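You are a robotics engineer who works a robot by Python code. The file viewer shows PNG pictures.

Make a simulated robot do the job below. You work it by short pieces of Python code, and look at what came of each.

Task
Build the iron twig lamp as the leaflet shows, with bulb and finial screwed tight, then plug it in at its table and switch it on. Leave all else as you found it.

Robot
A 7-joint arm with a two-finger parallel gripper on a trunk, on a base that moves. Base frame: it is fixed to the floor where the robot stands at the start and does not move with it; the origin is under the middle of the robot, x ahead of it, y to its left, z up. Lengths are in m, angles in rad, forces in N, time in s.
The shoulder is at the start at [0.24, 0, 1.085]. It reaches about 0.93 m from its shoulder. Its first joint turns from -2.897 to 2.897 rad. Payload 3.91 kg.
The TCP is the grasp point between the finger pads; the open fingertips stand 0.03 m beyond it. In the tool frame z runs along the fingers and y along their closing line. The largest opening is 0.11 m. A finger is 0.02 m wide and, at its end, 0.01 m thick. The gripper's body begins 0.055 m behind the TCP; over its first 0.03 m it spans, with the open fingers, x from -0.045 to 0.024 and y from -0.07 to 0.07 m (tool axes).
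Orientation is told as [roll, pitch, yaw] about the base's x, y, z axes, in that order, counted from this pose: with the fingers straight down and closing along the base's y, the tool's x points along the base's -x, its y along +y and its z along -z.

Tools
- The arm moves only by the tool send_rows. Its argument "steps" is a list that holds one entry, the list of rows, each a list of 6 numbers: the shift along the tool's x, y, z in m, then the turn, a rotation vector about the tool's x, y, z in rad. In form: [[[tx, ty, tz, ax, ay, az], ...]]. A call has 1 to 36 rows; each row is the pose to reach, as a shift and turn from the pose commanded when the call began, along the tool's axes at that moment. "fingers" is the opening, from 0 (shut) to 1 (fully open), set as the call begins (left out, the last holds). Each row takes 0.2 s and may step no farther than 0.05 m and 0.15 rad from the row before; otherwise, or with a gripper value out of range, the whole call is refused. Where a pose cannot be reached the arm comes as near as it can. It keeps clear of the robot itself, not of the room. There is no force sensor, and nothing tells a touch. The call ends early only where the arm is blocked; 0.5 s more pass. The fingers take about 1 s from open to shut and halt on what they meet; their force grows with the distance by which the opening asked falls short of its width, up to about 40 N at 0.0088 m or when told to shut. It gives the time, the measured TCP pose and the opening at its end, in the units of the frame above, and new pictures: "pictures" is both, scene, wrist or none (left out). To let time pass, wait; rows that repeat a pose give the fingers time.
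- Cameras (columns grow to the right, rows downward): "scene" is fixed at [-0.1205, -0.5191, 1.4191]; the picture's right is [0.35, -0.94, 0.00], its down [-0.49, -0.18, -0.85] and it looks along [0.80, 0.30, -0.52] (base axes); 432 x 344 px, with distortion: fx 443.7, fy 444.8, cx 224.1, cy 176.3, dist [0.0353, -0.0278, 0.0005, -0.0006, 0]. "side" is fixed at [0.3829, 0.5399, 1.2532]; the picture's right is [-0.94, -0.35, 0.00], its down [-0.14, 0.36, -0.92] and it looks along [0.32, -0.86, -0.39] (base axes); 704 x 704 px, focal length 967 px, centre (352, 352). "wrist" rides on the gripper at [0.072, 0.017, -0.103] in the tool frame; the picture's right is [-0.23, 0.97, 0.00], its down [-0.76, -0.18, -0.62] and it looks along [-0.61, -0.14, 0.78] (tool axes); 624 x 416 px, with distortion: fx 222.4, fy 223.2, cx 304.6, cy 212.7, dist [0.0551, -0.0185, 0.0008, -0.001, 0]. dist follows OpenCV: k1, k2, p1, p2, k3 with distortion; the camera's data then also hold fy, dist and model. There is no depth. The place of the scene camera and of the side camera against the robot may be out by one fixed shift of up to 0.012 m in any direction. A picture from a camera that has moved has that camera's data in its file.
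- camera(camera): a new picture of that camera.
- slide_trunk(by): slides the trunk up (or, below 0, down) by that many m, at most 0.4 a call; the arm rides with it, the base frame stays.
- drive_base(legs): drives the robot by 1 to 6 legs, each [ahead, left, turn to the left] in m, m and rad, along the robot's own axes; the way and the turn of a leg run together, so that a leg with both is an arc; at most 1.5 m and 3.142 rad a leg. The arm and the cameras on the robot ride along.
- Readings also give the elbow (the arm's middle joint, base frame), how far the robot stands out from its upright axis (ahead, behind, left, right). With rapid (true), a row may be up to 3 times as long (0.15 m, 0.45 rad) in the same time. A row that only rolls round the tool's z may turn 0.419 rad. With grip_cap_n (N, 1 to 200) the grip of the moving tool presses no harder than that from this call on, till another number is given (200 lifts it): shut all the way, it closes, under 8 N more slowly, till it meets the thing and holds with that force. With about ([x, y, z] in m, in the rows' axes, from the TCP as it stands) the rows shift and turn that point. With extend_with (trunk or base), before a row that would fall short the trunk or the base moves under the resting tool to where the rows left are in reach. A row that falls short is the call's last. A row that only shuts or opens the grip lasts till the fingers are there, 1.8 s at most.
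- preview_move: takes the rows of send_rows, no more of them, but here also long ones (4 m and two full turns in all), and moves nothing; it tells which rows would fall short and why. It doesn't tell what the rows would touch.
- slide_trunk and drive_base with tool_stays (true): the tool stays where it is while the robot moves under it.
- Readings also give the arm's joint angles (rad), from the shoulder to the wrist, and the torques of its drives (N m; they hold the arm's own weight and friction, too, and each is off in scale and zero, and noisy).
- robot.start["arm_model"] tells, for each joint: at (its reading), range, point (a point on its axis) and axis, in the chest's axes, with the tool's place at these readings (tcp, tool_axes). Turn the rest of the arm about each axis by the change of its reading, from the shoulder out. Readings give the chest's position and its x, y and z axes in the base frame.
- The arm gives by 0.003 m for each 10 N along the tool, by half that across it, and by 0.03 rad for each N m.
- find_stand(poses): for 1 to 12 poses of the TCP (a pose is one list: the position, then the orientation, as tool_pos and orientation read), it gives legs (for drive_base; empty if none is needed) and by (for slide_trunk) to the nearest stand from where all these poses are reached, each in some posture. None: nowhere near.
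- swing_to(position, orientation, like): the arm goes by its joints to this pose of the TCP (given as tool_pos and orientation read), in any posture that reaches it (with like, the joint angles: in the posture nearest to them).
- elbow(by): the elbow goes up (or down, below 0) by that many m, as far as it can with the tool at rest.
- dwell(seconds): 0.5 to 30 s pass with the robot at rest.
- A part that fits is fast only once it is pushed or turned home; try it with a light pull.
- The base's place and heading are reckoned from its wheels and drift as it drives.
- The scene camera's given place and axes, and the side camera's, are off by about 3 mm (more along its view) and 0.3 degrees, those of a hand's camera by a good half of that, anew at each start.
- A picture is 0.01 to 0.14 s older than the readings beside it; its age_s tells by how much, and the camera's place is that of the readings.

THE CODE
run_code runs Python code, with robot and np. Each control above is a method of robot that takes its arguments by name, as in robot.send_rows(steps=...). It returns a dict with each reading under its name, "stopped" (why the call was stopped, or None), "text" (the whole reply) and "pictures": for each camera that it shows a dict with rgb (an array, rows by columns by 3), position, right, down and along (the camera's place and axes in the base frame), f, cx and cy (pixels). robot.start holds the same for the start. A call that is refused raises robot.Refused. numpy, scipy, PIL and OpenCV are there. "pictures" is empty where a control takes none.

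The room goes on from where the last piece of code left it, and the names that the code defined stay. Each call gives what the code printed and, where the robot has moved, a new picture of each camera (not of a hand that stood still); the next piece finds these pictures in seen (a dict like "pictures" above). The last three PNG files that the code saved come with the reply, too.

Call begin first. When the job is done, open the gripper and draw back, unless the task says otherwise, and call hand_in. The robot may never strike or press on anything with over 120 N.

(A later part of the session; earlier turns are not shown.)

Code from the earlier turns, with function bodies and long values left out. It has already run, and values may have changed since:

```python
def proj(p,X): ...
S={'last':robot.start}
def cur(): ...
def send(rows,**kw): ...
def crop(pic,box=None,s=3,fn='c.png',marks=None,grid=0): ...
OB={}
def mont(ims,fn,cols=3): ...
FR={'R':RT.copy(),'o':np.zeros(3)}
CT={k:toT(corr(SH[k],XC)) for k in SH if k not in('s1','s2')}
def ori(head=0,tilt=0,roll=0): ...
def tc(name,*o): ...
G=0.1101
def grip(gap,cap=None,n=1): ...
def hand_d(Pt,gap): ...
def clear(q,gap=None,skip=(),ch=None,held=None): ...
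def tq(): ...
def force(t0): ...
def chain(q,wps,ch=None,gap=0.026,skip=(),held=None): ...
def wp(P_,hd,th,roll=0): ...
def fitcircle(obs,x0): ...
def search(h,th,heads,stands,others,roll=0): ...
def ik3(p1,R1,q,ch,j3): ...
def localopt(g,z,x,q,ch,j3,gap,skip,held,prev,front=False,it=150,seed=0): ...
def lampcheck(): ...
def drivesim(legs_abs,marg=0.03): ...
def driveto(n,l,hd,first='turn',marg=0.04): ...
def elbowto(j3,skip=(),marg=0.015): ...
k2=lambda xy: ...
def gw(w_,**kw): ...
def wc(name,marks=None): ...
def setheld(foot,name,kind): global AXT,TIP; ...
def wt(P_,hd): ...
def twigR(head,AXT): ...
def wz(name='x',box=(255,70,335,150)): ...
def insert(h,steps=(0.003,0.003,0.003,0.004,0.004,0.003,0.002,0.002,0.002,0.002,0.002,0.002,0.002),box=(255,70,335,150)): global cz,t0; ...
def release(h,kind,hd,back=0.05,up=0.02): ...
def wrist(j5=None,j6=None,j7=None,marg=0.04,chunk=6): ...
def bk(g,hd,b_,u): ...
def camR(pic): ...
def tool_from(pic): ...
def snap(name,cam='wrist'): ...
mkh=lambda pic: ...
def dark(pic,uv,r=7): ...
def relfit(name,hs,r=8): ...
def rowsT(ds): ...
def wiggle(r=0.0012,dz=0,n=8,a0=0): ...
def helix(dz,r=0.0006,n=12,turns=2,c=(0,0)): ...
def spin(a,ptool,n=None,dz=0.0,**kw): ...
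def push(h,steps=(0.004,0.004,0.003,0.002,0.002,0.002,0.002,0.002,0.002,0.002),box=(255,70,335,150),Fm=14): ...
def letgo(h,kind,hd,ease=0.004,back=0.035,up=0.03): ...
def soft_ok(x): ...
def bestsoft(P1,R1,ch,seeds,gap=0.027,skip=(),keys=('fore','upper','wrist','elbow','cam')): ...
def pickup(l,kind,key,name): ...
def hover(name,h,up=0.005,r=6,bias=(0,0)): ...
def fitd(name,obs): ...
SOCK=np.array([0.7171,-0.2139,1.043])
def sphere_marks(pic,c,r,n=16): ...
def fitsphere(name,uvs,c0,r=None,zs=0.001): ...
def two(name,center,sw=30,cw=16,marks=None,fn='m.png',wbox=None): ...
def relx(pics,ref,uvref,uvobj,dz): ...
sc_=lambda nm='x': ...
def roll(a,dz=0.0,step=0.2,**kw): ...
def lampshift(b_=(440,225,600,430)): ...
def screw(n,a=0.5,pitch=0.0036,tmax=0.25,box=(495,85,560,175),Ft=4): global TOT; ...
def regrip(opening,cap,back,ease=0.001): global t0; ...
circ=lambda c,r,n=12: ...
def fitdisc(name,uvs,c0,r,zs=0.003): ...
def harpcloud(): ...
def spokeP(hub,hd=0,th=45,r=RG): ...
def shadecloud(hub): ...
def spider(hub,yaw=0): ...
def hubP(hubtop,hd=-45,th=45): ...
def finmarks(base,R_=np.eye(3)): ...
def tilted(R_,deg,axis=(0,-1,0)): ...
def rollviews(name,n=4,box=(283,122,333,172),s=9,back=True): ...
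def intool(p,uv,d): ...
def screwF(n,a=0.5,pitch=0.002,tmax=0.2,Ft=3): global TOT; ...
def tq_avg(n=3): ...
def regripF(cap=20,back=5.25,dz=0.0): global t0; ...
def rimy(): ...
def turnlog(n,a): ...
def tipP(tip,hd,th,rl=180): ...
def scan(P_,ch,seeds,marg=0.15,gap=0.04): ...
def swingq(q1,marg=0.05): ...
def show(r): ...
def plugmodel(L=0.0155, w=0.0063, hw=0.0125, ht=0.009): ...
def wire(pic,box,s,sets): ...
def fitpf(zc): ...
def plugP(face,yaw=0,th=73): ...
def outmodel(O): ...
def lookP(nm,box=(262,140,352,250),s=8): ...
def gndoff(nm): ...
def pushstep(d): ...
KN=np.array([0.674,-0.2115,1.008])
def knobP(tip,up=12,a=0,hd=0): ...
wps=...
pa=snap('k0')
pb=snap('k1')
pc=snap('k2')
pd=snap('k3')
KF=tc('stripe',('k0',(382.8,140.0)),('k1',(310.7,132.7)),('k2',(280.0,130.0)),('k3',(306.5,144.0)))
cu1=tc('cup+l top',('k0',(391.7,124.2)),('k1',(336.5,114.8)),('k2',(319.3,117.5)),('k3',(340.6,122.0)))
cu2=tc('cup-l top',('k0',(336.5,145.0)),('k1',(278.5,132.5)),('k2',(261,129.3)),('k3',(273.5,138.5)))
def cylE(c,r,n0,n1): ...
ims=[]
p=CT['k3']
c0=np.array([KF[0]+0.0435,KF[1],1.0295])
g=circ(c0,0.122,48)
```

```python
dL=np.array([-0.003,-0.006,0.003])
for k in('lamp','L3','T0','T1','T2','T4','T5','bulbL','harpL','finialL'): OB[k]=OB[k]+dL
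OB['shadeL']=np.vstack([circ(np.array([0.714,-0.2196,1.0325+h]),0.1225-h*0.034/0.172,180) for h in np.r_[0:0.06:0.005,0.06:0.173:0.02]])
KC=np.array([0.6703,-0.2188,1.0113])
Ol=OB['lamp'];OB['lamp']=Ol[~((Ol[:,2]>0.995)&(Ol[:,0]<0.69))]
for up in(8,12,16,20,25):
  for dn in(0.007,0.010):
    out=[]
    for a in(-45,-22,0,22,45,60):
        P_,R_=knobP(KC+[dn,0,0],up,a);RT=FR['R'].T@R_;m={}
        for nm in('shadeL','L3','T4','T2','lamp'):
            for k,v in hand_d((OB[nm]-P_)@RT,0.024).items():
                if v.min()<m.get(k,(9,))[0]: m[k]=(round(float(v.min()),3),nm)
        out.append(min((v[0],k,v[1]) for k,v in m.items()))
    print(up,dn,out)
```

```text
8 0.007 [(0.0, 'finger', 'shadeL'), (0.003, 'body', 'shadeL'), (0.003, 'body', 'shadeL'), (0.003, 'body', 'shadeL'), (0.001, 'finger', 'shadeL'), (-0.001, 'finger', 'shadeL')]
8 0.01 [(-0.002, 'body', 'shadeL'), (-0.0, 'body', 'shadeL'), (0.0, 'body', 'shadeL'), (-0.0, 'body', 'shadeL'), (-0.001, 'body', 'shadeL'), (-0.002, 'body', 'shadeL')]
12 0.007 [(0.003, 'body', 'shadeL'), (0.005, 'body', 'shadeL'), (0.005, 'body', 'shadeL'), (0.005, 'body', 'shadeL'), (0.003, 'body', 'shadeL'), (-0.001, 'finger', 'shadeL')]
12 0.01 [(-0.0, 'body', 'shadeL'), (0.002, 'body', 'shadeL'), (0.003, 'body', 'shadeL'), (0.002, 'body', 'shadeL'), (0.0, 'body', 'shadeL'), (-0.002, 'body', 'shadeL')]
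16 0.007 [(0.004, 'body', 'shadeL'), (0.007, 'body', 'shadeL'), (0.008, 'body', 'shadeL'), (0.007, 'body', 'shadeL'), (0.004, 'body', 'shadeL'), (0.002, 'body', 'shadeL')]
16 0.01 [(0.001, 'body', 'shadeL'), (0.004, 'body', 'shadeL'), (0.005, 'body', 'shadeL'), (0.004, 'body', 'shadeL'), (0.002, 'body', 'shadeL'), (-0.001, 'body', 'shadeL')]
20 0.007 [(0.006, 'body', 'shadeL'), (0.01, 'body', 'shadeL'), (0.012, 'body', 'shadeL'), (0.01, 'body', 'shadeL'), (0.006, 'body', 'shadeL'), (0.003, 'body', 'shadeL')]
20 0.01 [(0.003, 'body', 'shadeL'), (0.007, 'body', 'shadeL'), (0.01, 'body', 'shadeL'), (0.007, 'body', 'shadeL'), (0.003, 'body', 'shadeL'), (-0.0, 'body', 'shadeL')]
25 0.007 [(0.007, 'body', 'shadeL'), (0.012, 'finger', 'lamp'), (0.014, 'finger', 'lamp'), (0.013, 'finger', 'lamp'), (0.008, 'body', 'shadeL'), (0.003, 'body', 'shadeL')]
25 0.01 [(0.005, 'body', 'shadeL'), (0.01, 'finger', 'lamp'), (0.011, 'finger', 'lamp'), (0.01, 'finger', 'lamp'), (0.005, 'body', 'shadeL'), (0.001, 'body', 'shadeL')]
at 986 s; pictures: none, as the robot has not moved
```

```python
q0=np.array(S['last']['joint angles']);TIP=KC+[0.008,0,0.001]
def axK(a): return (FR['R'].T@knobP(TIP,20,a)[1])[:,2]
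wps=[knobP(TIP-axK(-35)*0.05+[0,0,-0.005],20,-35),knobP(TIP-axK(-35)*0.022,20,-35),knobP(TIP,20,-35),knobP(TIP,20,0),knobP(TIP,20,35)]
Q=chain(q0,wps,gap=0.026)
gw(wps[0],marg=0.012,fingers=0.026/G);gw(wps[1],marg=0.008)
p=snap('k4');u=proj(p,KC);pt,Rt=p['toolT'];print(u,'tip',pt+Rt@[0,0,0.03]-KC)
a=wire(p,(u[0]-45,u[1]-35,u[0]+45,u[1]+55),9,[(cylE(KC,0.0075,0.0005,0.0065),(0,255,0))]);b=crop(snap('x','side'),(520,140,680,300),5,None);mont([a,b],'m.png',2)
```

```text
ok   [ 0.603 -0.234  0.985] [ 0.1  -0.12 -1.19  2.05 -1.66 -0.78  0.59] elb [ 0.24 -0.57  0.81] {'finger': (0.018, 'L3')}
ok   [ 0.629 -0.229  0.998] [ 0.12  0.05 -1.26  2.03 -1.5  -0.89  0.55] elb [ 0.3  -0.58  0.81] {'finger': (0.016, 'L3'), 'body': (0.028, 'shadeL')}
ok   [ 0.65  -0.225  1.004] [ 0.08  0.16 -1.24  2.   -1.42 -0.95  0.54] elb [ 0.34 -0.58  0.81] {'finger': (0.012, 'lamp'), 'body': (0.006, 'shadeL')}
ok   [ 0.65  -0.219  1.002] [-0.13  0.32 -1.17  1.84 -1.52 -1.28  1.26] elb [ 0.38 -0.56  0.83] {'finger': (0.012, 'lamp'), 'body': (0.007, 'shadeL'), 'cam': (0.032, 'L3')}
ok   [ 0.65  -0.213  1.004] [-0.35  0.45 -1.04  1.72 -1.47 -1.59  1.83] elb [ 0.42 -0.52  0.85] {'finger': (0.012, 'lamp'), 'body': (0.007, 'shadeL')}
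[ 0.603 -0.234  0.984] [0.075, -0.113, -1.173, 2.049, -1.655, -0.785, 0.585] {'finger': (0.016, 'L3')}
[ 0.632 -0.229  0.997] [0.086, 0.047, -1.22, 2.028, -1.51, -0.885, 0.55] {'finger': (0.016, 'shadeL'), 'body': (0.028, 'shadeL')}
[305.8564 163.9829] tip [-0.0123 -0.004  -0.0052]
at 989 s; pictures: scene, wrist, side, m.png
```

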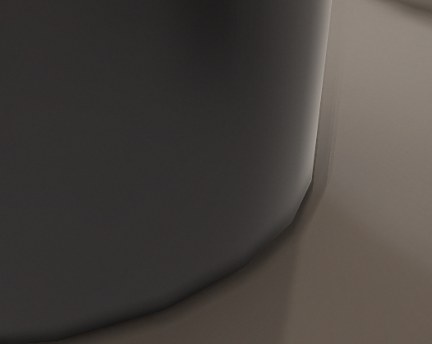

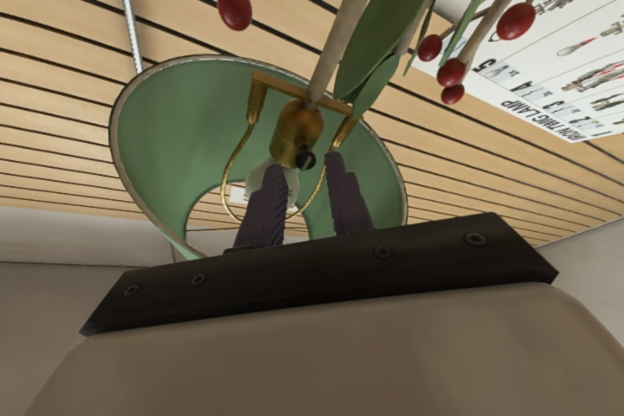

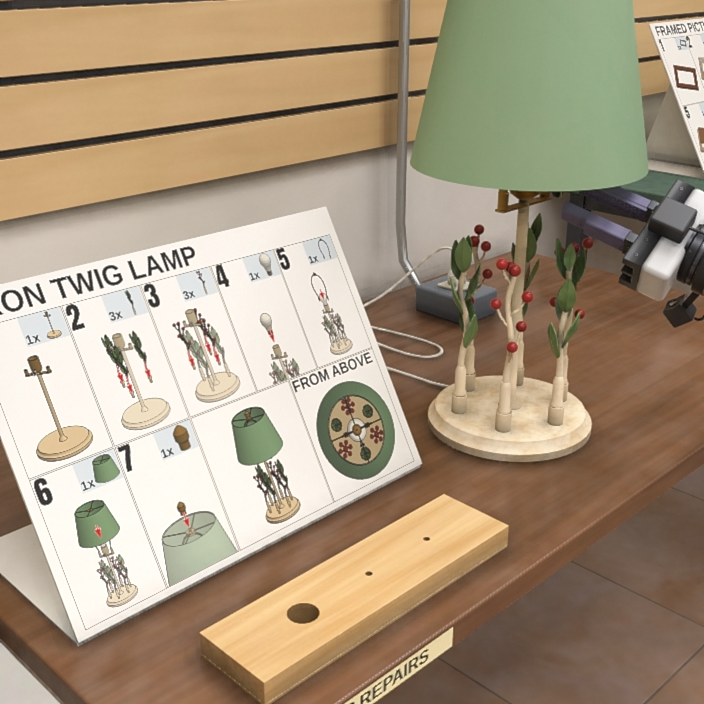

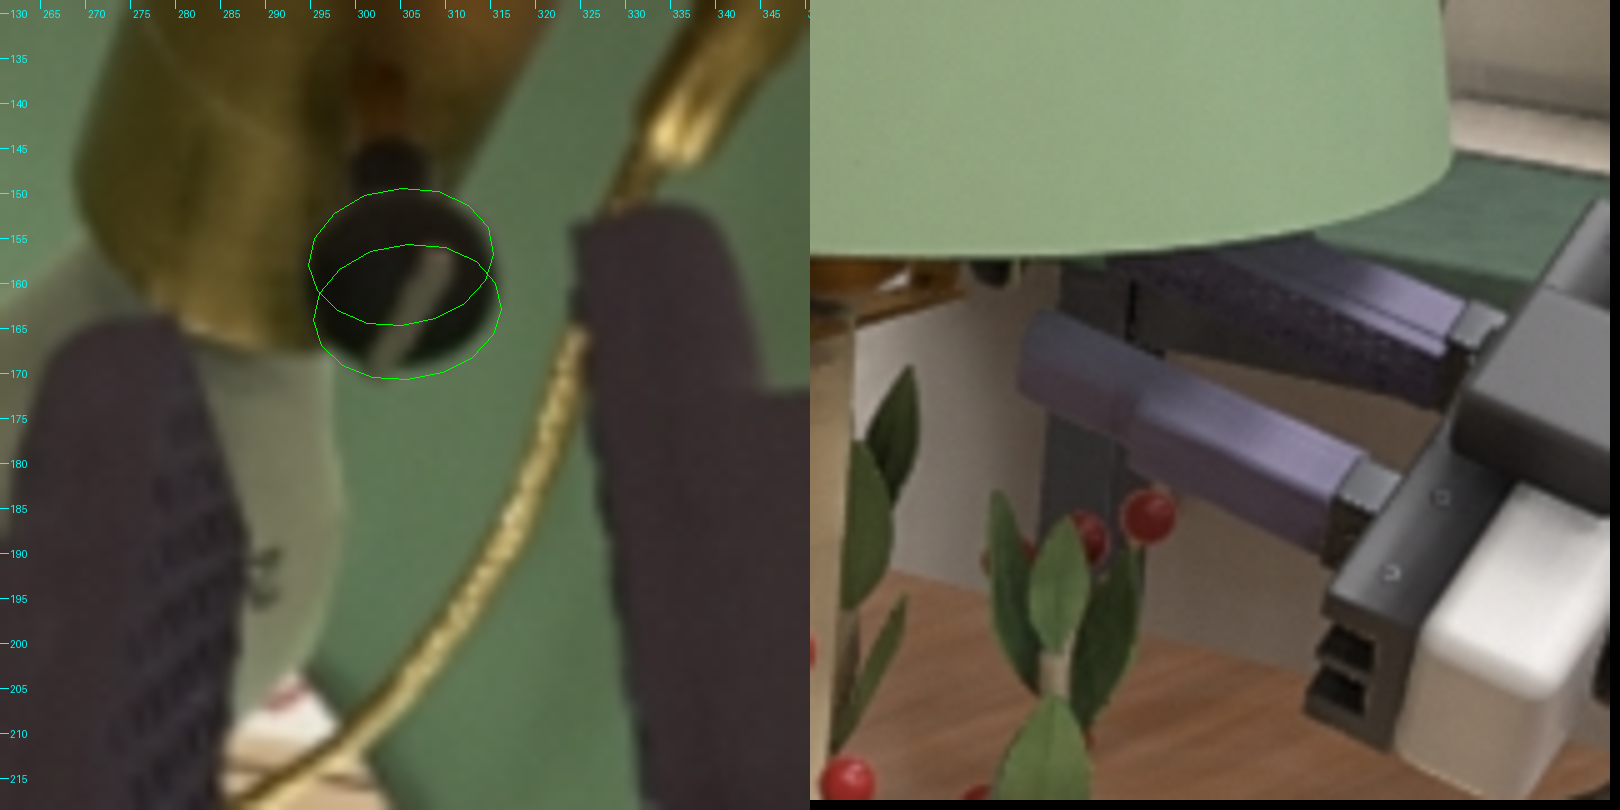

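```python
t0=tq_avg(2)
r=gw(wps[2],marg=0.003,step=0.008);print(force(t0)[0])
p=snap('k5');pt,Rt=p['toolT'];print('tip',pt+Rt@[0,0,0.03]-KC,'knob in tool',Rt.T@(KC+[0.0035,0,0]-pt))
a=wire(p,(270,135,340,215),9,[(cylE(KC,0.0075,0.0005,0.0065),(0,255,0))])
t0=tq_avg(2)
r=grip(0,cap=5,n=2);print(r['finger_gap'],force(t0)[0]);r=grip(0,cap=18,n=2);print(r['finger_gap'],force(t0)[0])
b=crop(snap('k6'),(270,135,340,215),9,None,None,5);c=crop(snap('x','side'),(520,140,680,300),4,None);mont([a,b,c],'m.png',3)
```

```text
[ 0.649 -0.224  1.004] [0.086, 0.162, -1.25, 1.997, -1.426, -0.958, 0.55] {'finger': (0.014, 'lamp'), 'body': (0.009, 'shadeL')}
[-2.3 -2.1 -1.3]
tip [0.0056 0.0014 0.002 ] knob in tool [ 0.0016 -0.      0.0272]
0.0155 [-0.5 -1.8  1. ]
0.0152 [ 0.7 -3.6  0. ]
at 995 s; pictures: scene, wrist, side, m.png
```

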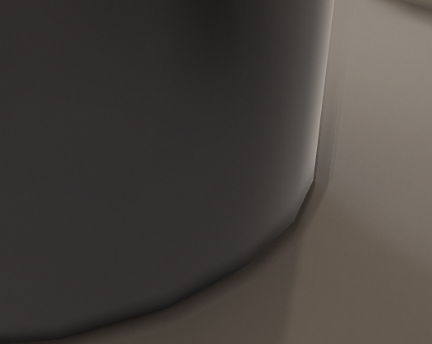

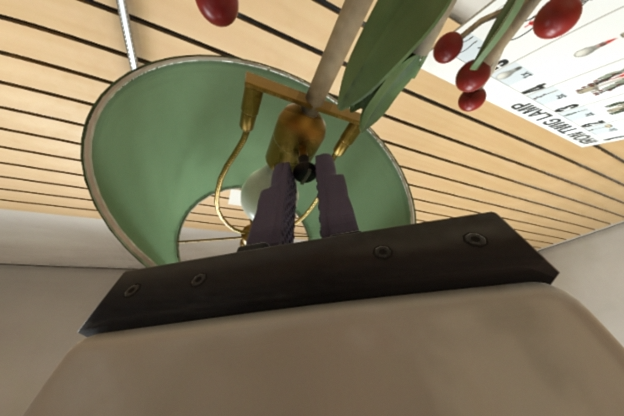

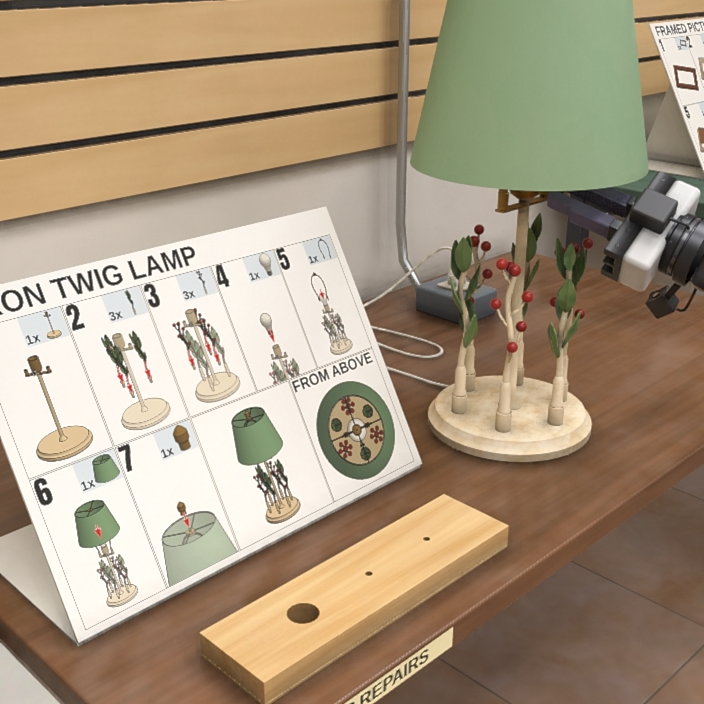

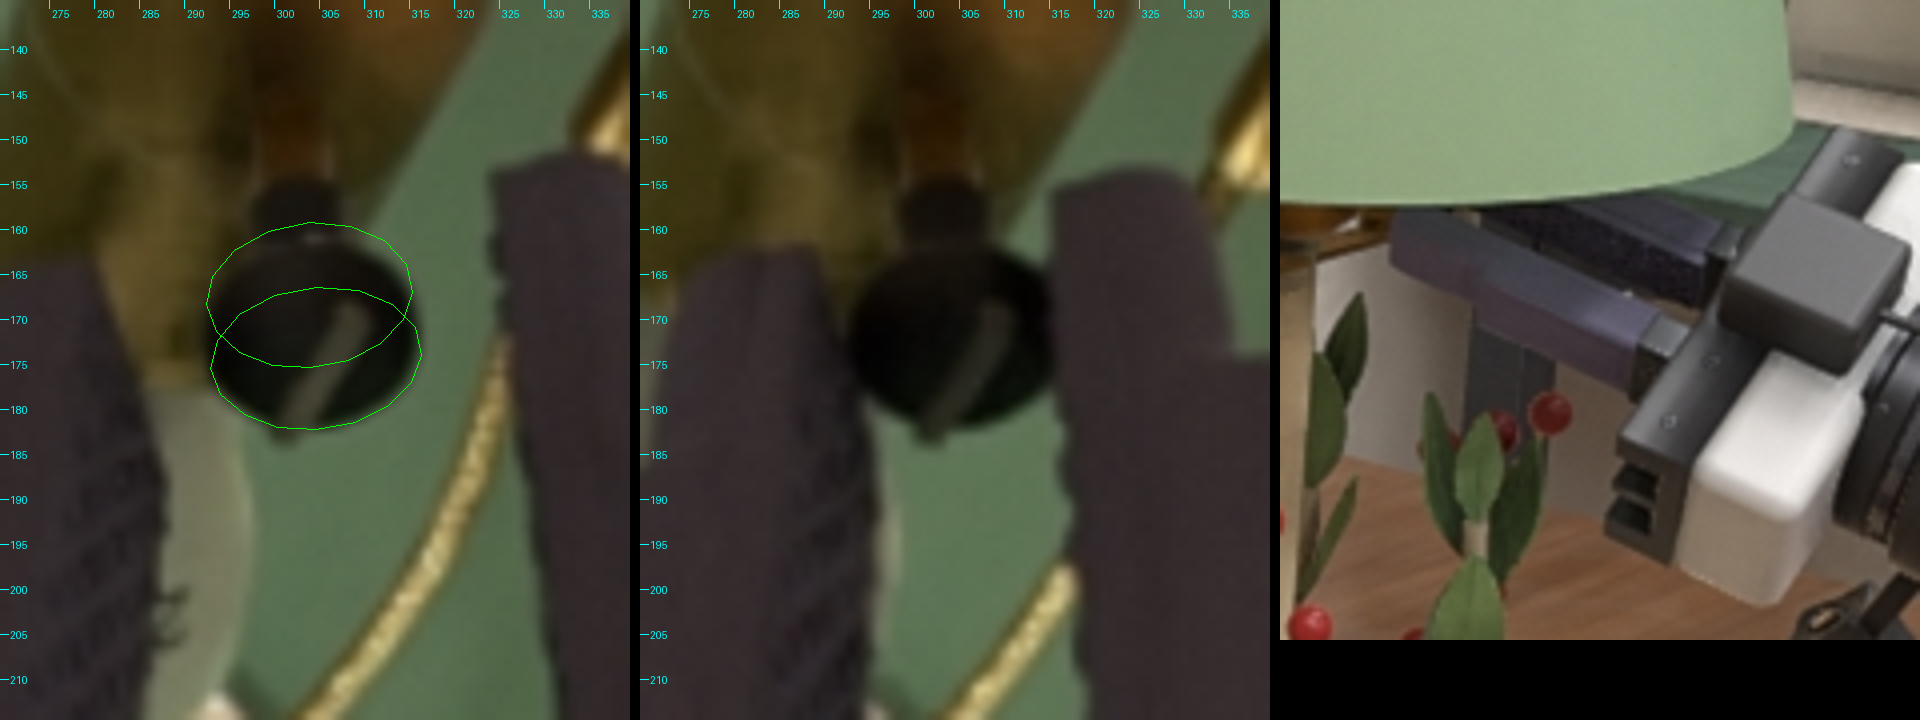

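```python
PK=[0.0012,0.0,0.0268];ANG=-35
def bright():
    im=snap('x','side')['rgb'].astype(float);return np.round(im[60:150,470:590].mean((0,1))),np.round(im[400:440,520:550].mean((0,1)))
def turnK(da):
    global ANG
    p,R=cur();RT=FR['R'].T@R;F=force(t0)[0];d=RT.T@np.clip(F*0.00012,-0.0005,0.0005)
    rv=RT.T@np.array([np.radians(da),0,0])
    r=send([list(map(float,np.r_[d*0.5,rv*0.5])),list(map(float,np.r_[d,rv]))],about=PK);ANG+=da
    F,M=force(t0);b=bright();print(ANG,'F',F,'t7',round(tq()[6]-t0[6],2),'gap',r['finger_gap'],'lamp',lampshift()[:3],b)
    return b
b0=bright();print(b0,lampshift());ims=[]
for i in range(7):
    b=turnK(10);ims.append(crop(snap('k7'),(275,140,335,205),5,None))
    if np.abs(b[0]-b0[0]).max()>20 or max(map(abs,lampshift()[:2]))>1.5: print('change');break
mont(ims,'m.png',4)
```

```text
(array([141., 161., 124.]), array([225., 201., 166.])) [-0.0, -0.1, -0.1, 4.9]
-25 F [-0.6 -4.2 -0.1] t7 0.05 gap 0.0151 lamp [-0.0, -0.1, -0.1] (array([141., 161., 124.]), array([224., 201., 166.]))
-15 F [-0.1 -0.8 -0.4] t7 0.1 gap 0.0151 lamp [-0.0, -0.1, -0.1] (array([141., 161., 124.]), array([224., 200., 165.]))
-5 F [-3.6 -1.5  0.9] t7 -0.01 gap 0.0152 lamp [-0.0, -0.1, -0.1] (array([141., 161., 124.]), array([224., 200., 165.]))
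5 F [-1.5 -1.1 -0.9] t7 0.07 gap 0.0151 lamp [0.0, -0.0, -0.1] (array([141., 161., 124.]), array([223., 200., 165.]))
15 F [-2.8 -1.6 -0.4] t7 0.02 gap 0.0152 lamp [0.0, -0.1, -0.0] (array([141., 161., 124.]), array([222., 198., 163.]))
25 F [-1.2  1.3 -0.7] t7 0.11 gap 0.0152 lamp [0.0, -0.2, -0.0] (array([141., 161., 124.]), array([220., 197., 162.]))
35 F [-1.4  2.1 -0.7] t7 0.07 gap 0.0152 lamp [0.0, -0.2, -0.0] (array([141., 161., 124.]), array([219., 196., 161.]))
at 1000 s; pictures: scene, wrist, side, m.png
```

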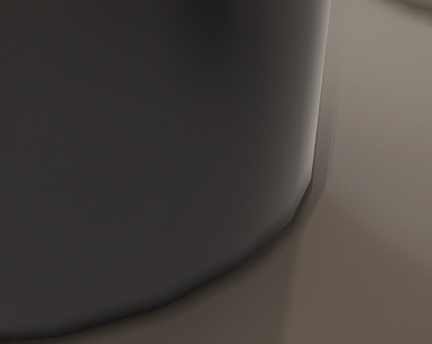

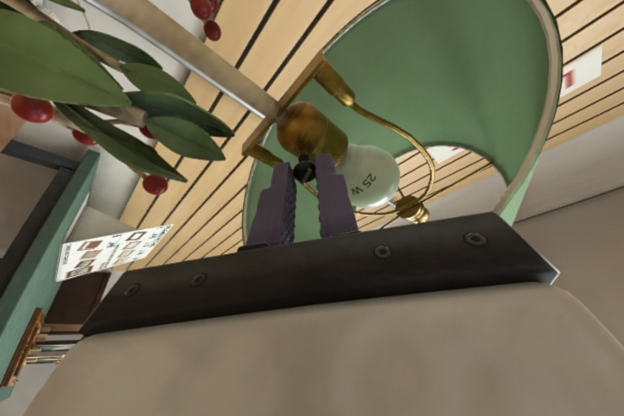

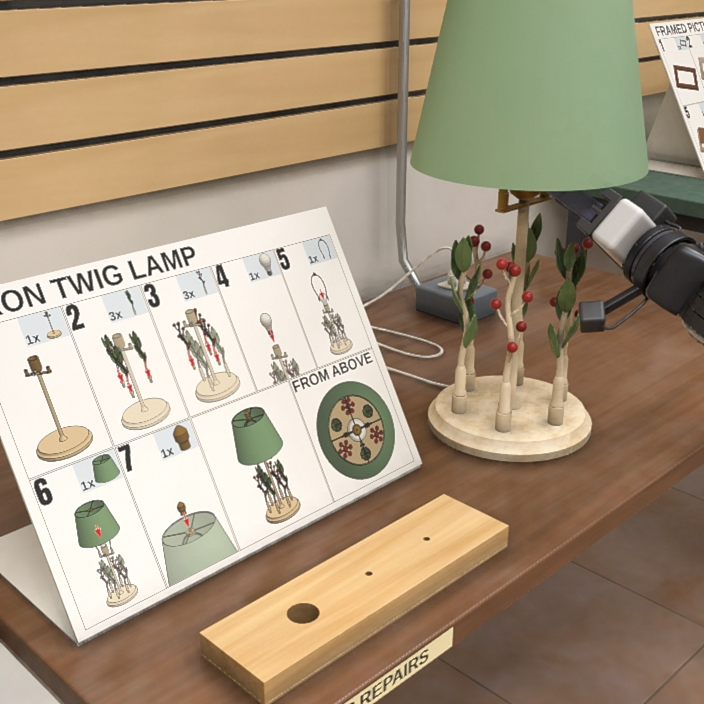

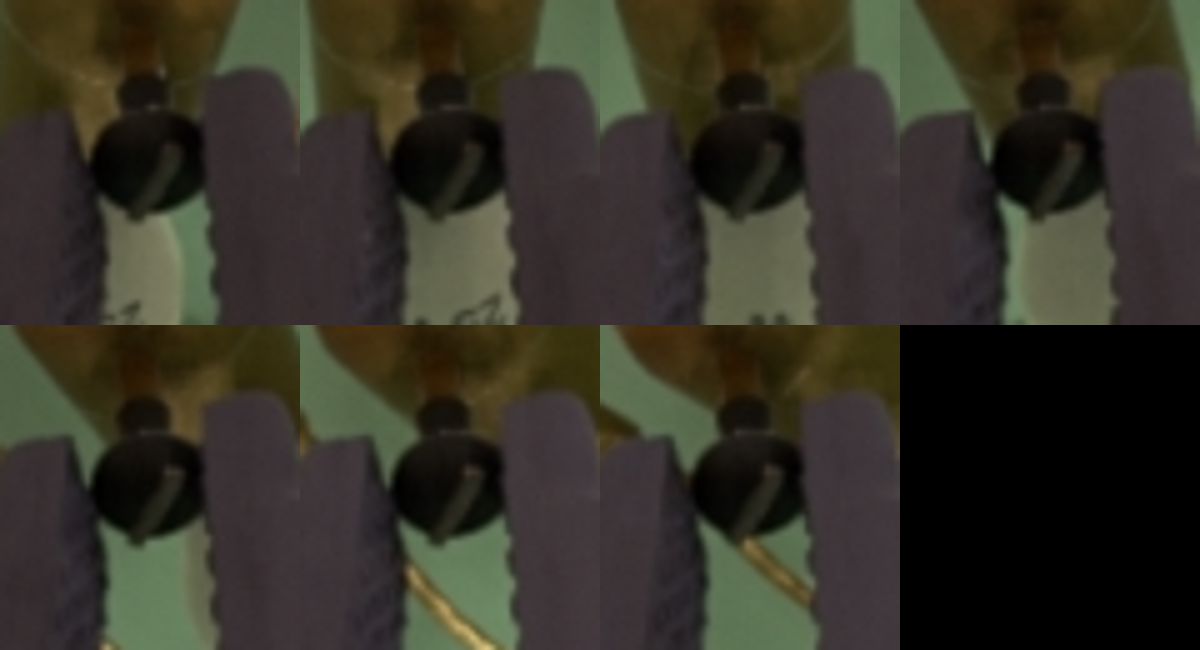

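```python
ims=[]
for i in range(4):
    c_=clear(np.array(S['last']['joint angles']));print({k:v for k,v in c_.items() if v[0]<0.03})
    if min(v[0] for v in c_.values())<0.002: print('too near');break
    b=turnK(7);ims.append(crop(snap('k7'),(275,140,335,205),5,None))
    if np.abs(b[0]-b0[0]).max()>20 or max(map(abs,lampshift()[:2]))>1.5: print('change');break
mont(ims,'m.png',4)
```

```text
{'finger': (0.015, 'lamp'), 'body': (0.01, 'shadeL')}
42 F [-2.8 -2.4 -4. ] t7 0.09 gap 0.0151 lamp [0.0, -0.1, -0.0] (array([141., 161., 124.]), array([219., 196., 162.]))
{'finger': (0.015, 'shadeL'), 'body': (0.008, 'shadeL')}
49 F [-0.8 -0.6 -3. ] t7 -0.08 gap 0.0151 lamp [0.0, -0.0, -0.0] (array([141., 161., 124.]), array([219., 196., 161.]))
{'finger': (0.012, 'shadeL'), 'body': (0.007, 'shadeL')}
56 F [-0.3 -1.4 -0.3] t7 0.05 gap 0.0152 lamp [0.0, -0.3, -0.0] (array([141., 161., 124.]), array([220., 197., 162.]))
{'finger': (0.01, 'shadeL'), 'body': (0.005, 'shadeL')}
63 F [-1.1 -2.4 -3.5] t7 0.11 gap 0.0153 lamp [0.0, -0.2, -0.0] (array([141., 161., 124.]), array([220., 197., 163.]))
at 1003 s; pictures: scene, wrist, side, m.png
```

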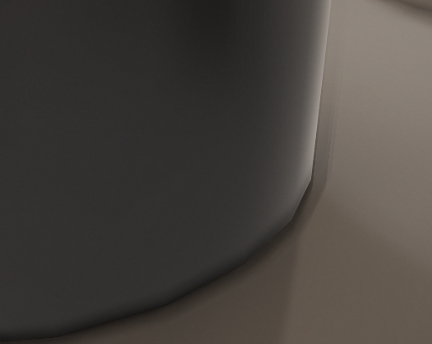

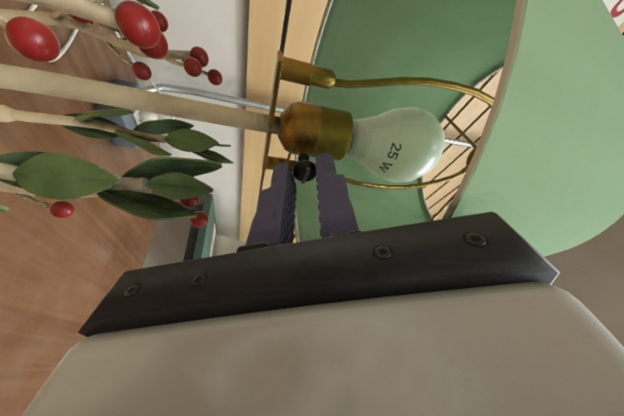

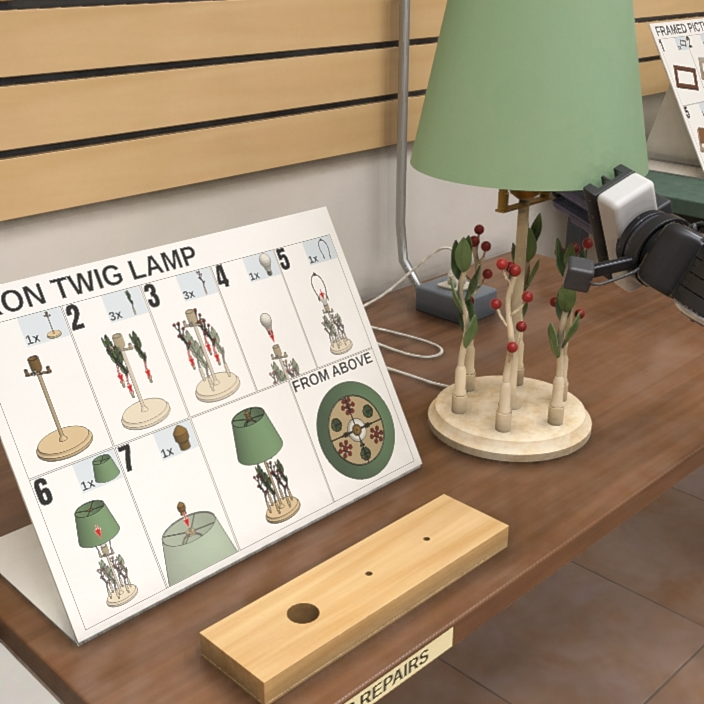

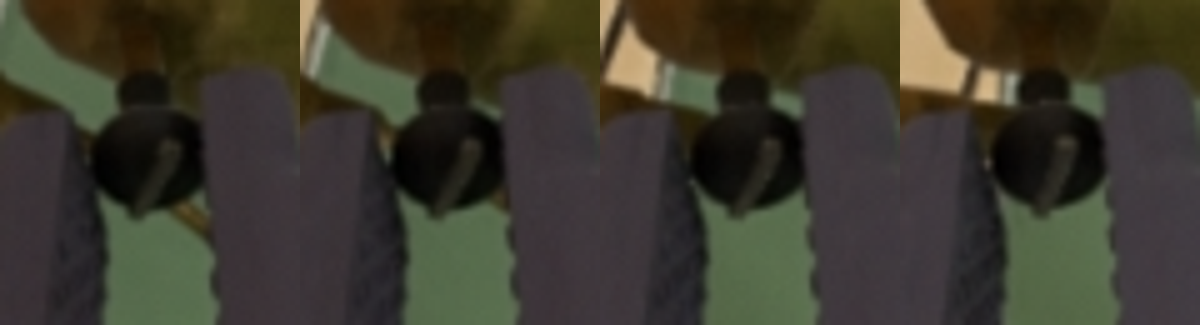

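```python
grip(0.026,cap=10)
p1=snap('k8')
r=gw(knobP(TIP-[0.003,0,0],20,30),marg=0.0,step=0.006)
r=gw(knobP(TIP-axK(0)*0.02,20,0),marg=0.003,step=0.006)
p=snap('k9');u=proj(p,KC)
mont([crop(p1,(275,140,335,205),9,None,None,5),crop(p,(u[0]-30,u[1]-35,u[0]+30,u[1]+30),9,None,None,5),crop(p,(200,60,420,260),3,None)],'m.png',3);print(bright())
```

```text
[ 0.647 -0.213  1.003] [-0.335, 0.429, -1.059, 1.738, -1.487, -1.555, 1.744] {'finger': (0.016, 'lamp'), 'body': (0.011, 'shadeL')}
[ 0.631 -0.219  0.996] [-0.124, 0.274, -1.196, 1.864, -1.569, -1.286, 1.26] {'finger': (0.031, 'L3'), 'body': (0.031, 'shadeL')}
(array([141., 161., 124.]), array([226., 203., 168.]))
at 1006 s; pictures: scene, wrist, side, m.png
```

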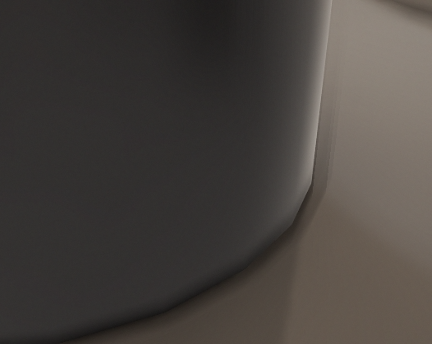

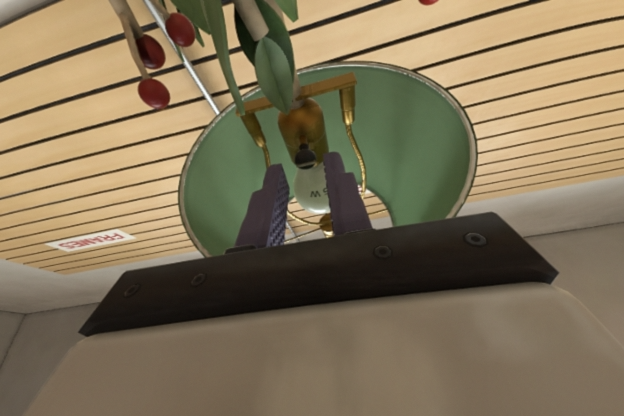

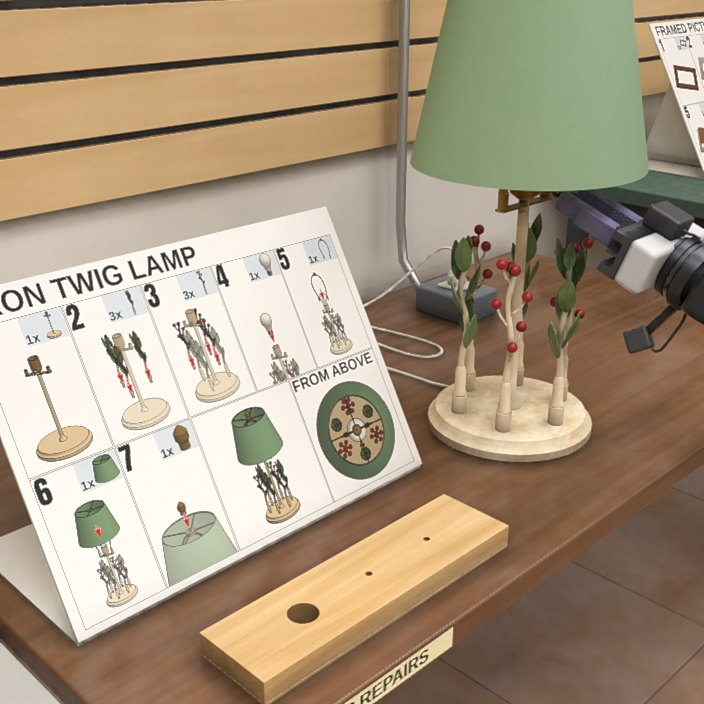

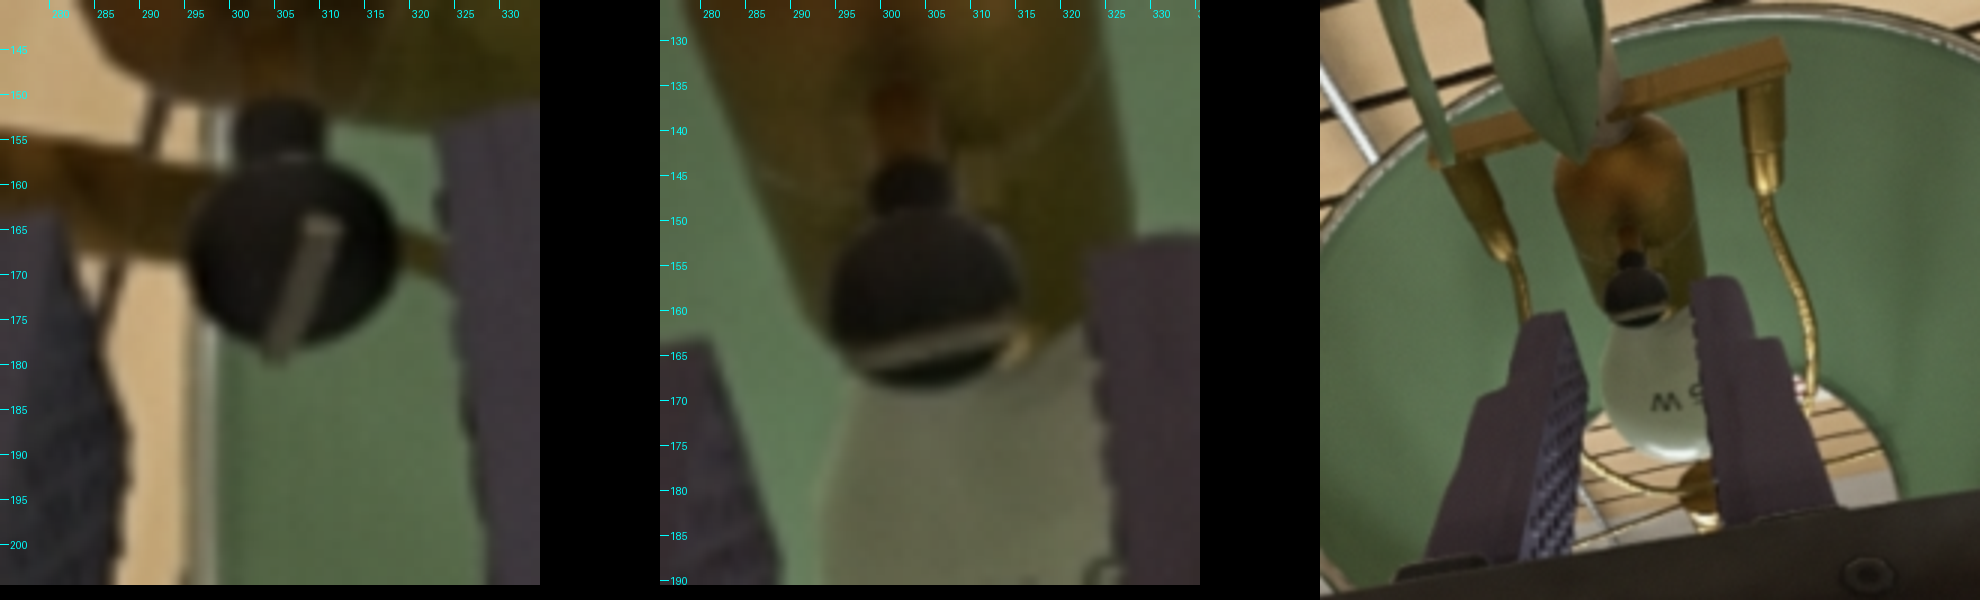

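```python
TIP=KC+[0.0095,0,0.0003]
r=gw(knobP(TIP-axK(-25)*0.012,20,-25),marg=0.003,step=0.008)
r=gw(knobP(TIP,20,-25),marg=0.002,step=0.006)
p=snap('k10');pt,Rt=p['toolT'];print('knob in tool',Rt.T@(KC+[0.0035,0,0]-pt))
ims=[wire(p,(275,140,335,205),5,[(cylE(KC,0.0075,0.0005,0.0065),(0,255,0))])]
t0=tq_avg(2)
r=grip(0,cap=5,n=2);r=grip(0,cap=32,n=2);print(r['finger_gap'],force(t0)[0]);ims.append(crop(snap('k11'),(275,140,335,205),5,None))
ANG=-25;PK=[0.0008,0,0.025]
for i in range(4):
    b=turnK(7);ims.append(crop(snap('k7'),(275,140,335,205),5,None))
    if np.abs(b[0]-b0[0]).max()>20 or max(map(abs,lampshift()[:2]))>1.5: print('change');break
mont(ims,'m.png',6)
```

```text
[ 0.64  -0.225  0.998] [0.038, 0.147, -1.225, 1.965, -1.525, -1.005, 0.787] {'finger': (0.019, 'L3'), 'body': (0.02, 'shadeL')}
[ 0.652 -0.225  1.002] [0.021, 0.19, -1.206, 1.957, -1.478, -1.021, 0.768] {'finger': (0.011, 'lamp'), 'body': (0.008, 'shadeL')}
knob in tool [-0.0008  0.0018  0.0239]
0.0151 [-1.9  0.6 -6.2]
-18 F [-3.2  0.9 -4.6] t7 0.25 gap 0.015 lamp [0.0, -0.1, -0.0] (array([141., 161., 124.]), array([224., 200., 165.]))
-11 F [-0.8  0.8 -5.2] t7 0.21 gap 0.0151 lamp [0.0, -0.1, -0.0] (array([141., 161., 124.]), array([224., 200., 165.]))
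-4 F [-0.9  0.3 -3.5] t7 0.3 gap 0.0151 lamp [0.0, -0.1, -0.0] (array([141., 161., 124.]), array([223., 200., 165.]))
3 F [-2.1  1.  -2.3] t7 0.16 gap 0.015 lamp [0.0, -0.0, -0.0] (array([141., 161., 124.]), array([223., 200., 165.]))
at 1016 s; pictures: scene, wrist, side, m.png
```

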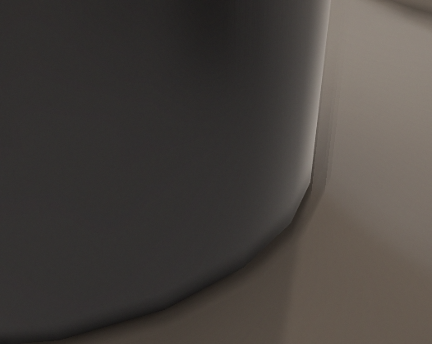

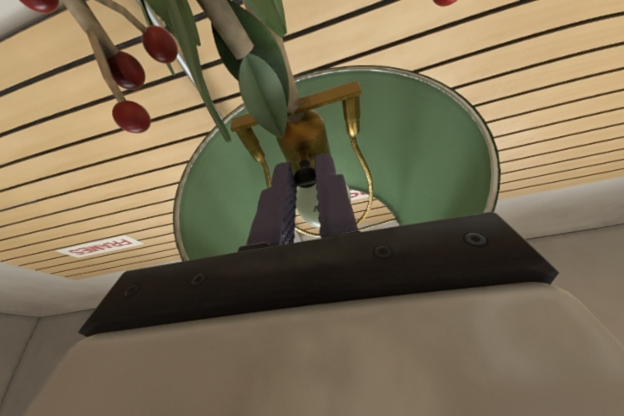

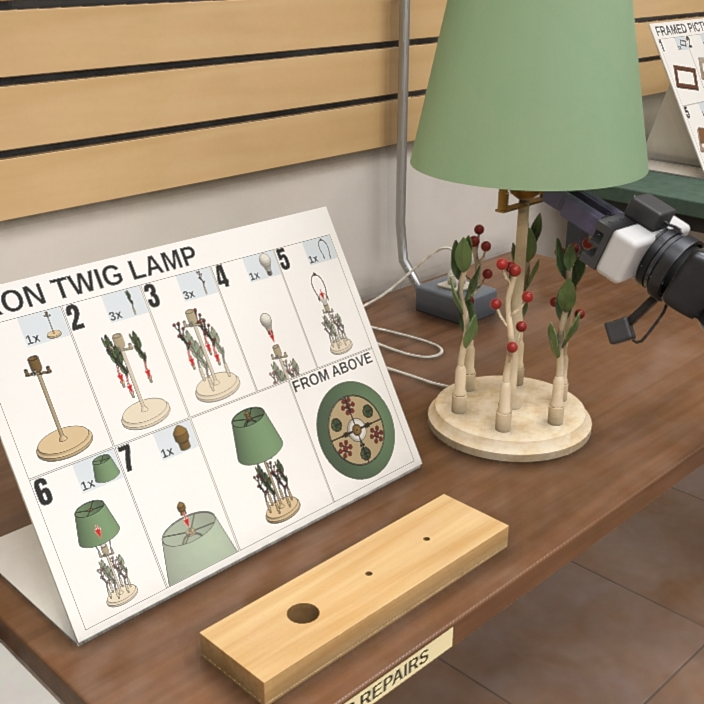

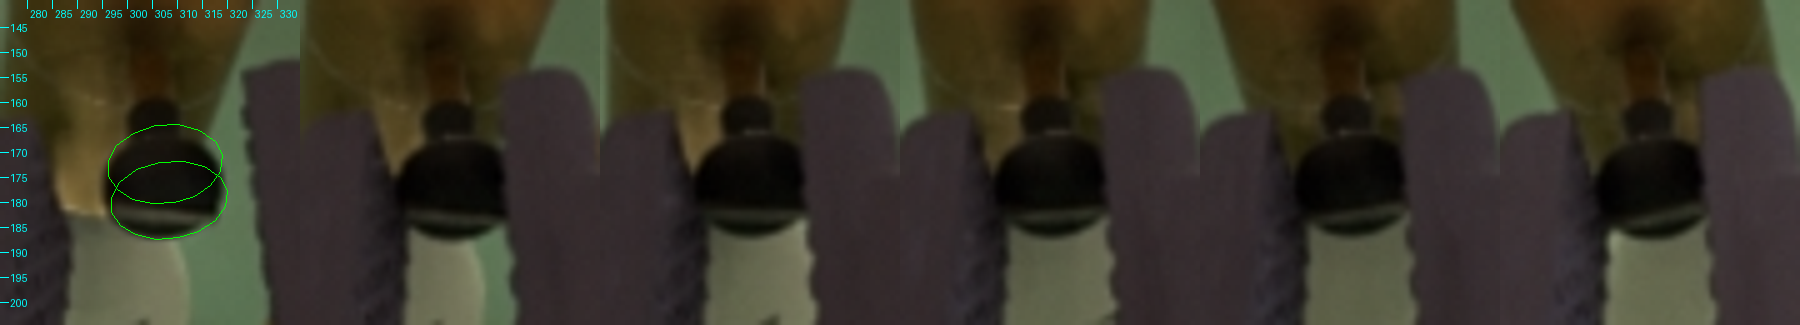

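```python
grip(0.03,cap=10)
gw(knobP(TIP-axK(0)*0.03,20,0),marg=0.003,step=0.008)
gw(knobP(KN+[-0.07,-0.005,-0.025],12,0,0),marg=0.01);p=snap('k12')
b=(190,60,460,260);mont([crop(CT['k3'],b,3.6,None),crop(p,b,3.6,None)],'m.png',2)
for q_ in(CT['k3'],p):
    u=np.round(proj(q_,np.array([0.714,-0.2196,1.075]))).astype(int);im=q_['rgb'].astype(float)
    print(im[u[1]-5:u[1]+5,u[0]-10:u[0]].mean((0,1)),im[130:150,370:400].mean((0,1)),im[330:380,250:400].mean((0,1)),im[20:60,450:550].mean((0,1)))
```

```text
[ 0.623 -0.218  0.988] [-0.134, 0.26, -1.201, 1.854, -1.587, -1.304, 1.272] {'finger': (0.028, 'L3')}
[ 0.576 -0.215  0.977] [-0.218, 0.201, -1.204, 1.932, -1.529, -1.408, 1.164] {'finger': (0.032, 'L3')}
[106.46 109.29  82.57] [ 83.1333 102.695   71.6017] [119.2343 102.5148  83.5068] [189.2845 161.099  119.137 ]
[107.9  110.26  84.28] [ 82.9433 101.9583  71.2117] [119.7073 102.9265  83.8229] [189.8233 161.5685 119.4597]
at 1020 s; pictures: scene, wrist, side, m.png
```

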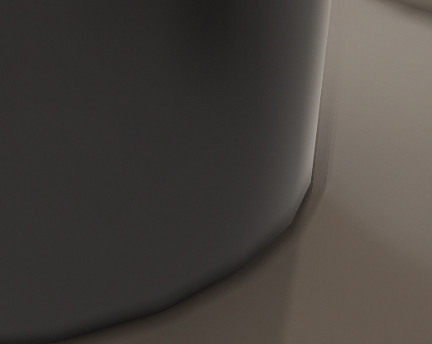

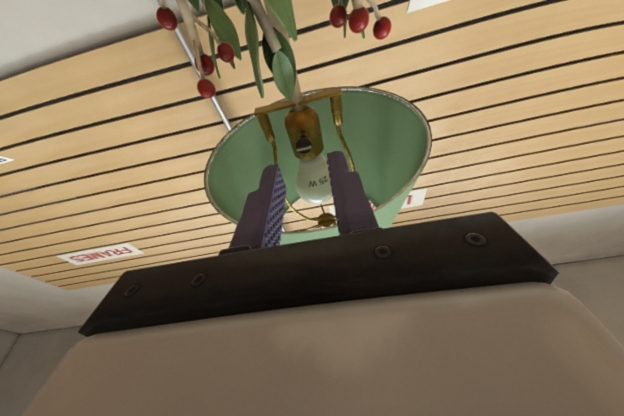

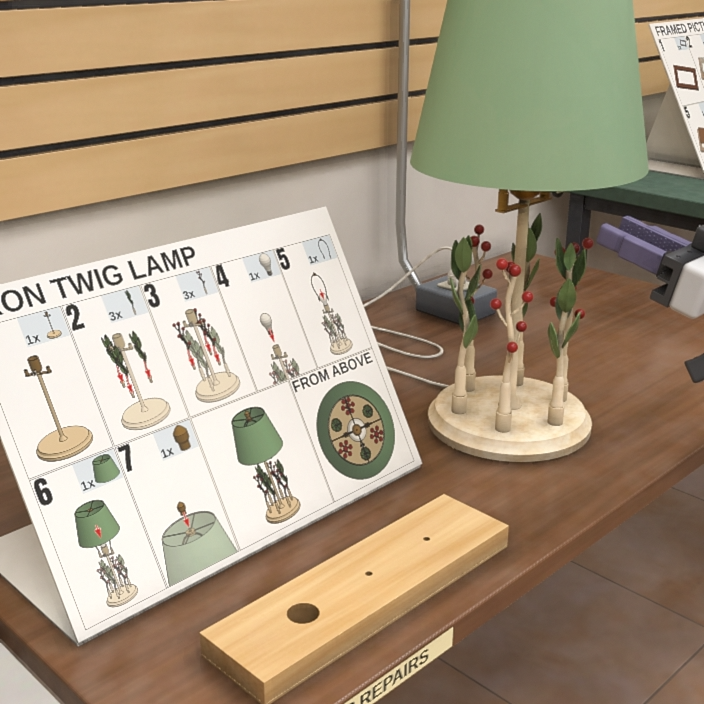

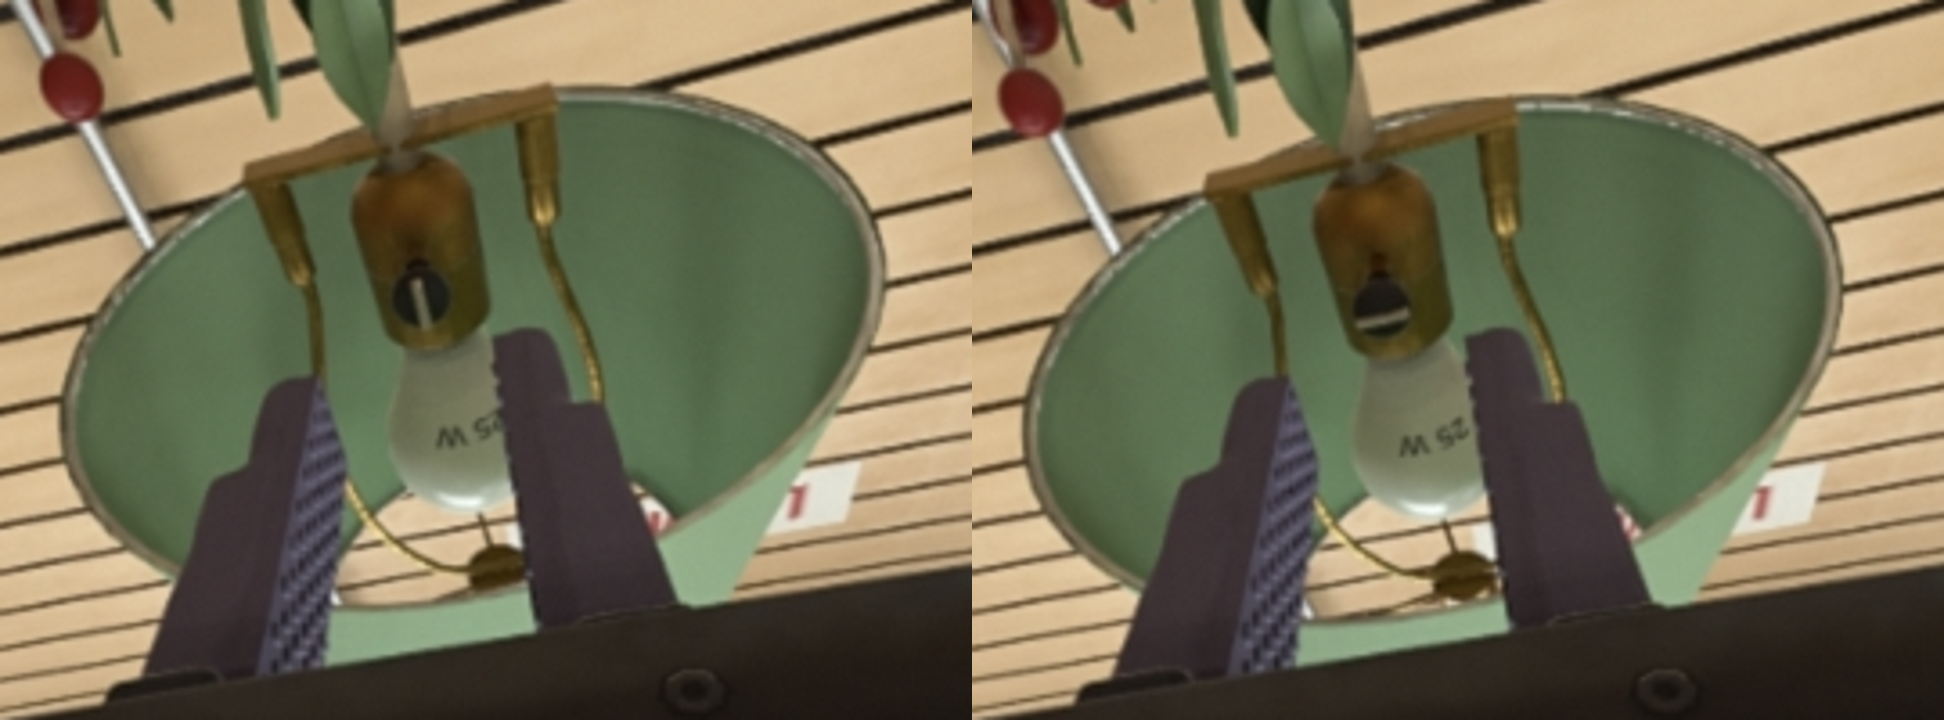

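```python
gw(knobP(KN+[-0.11,-0.03,-0.035],12,0,5),marg=0.02)
gw(([0.56,-0.35,0.95],ori(10,98,0)),marg=0.03)
gw(([0.70,-0.48,1.0],ori(0,95,0)),marg=0.03);a=snap('sv0')
gw(([0.72,-0.52,1.12],ori(0,105,0)),marg=0.03);b=snap('sv1')
gw(([0.80,-0.56,0.95],ori(15,50,0)),marg=0.03);c=snap('sv2')
mont([crop(x,(0,0,624,260),2.5,None) for x in(a,b,c)],'m.png',1)
```

```text
[ 0.534 -0.244  0.968] [-0.099, -0.202, -1.161, 2.079, -1.77, -1.035, 1.206] {}
[ 0.56  -0.35   0.951] [-0.972, -0.401, -0.15, 2.347, -1.51, -0.901, 1.194] {}
[ 0.699 -0.483  1.001] [-0.84, -0.274, 0.298, 2.426, -0.866, -0.742, 0.756] {}
[ 0.722 -0.517  1.12 ] [-0.789, -0.035, 0.443, 2.508, -0.527, -0.709, 0.339] {}
[ 0.8   -0.561  0.949] [-0.567, 0.304, 0.609, 2.189, 0.113, -1.613, -0.318] {}
at 1029 s; pictures: scene, wrist, side, m.png
```

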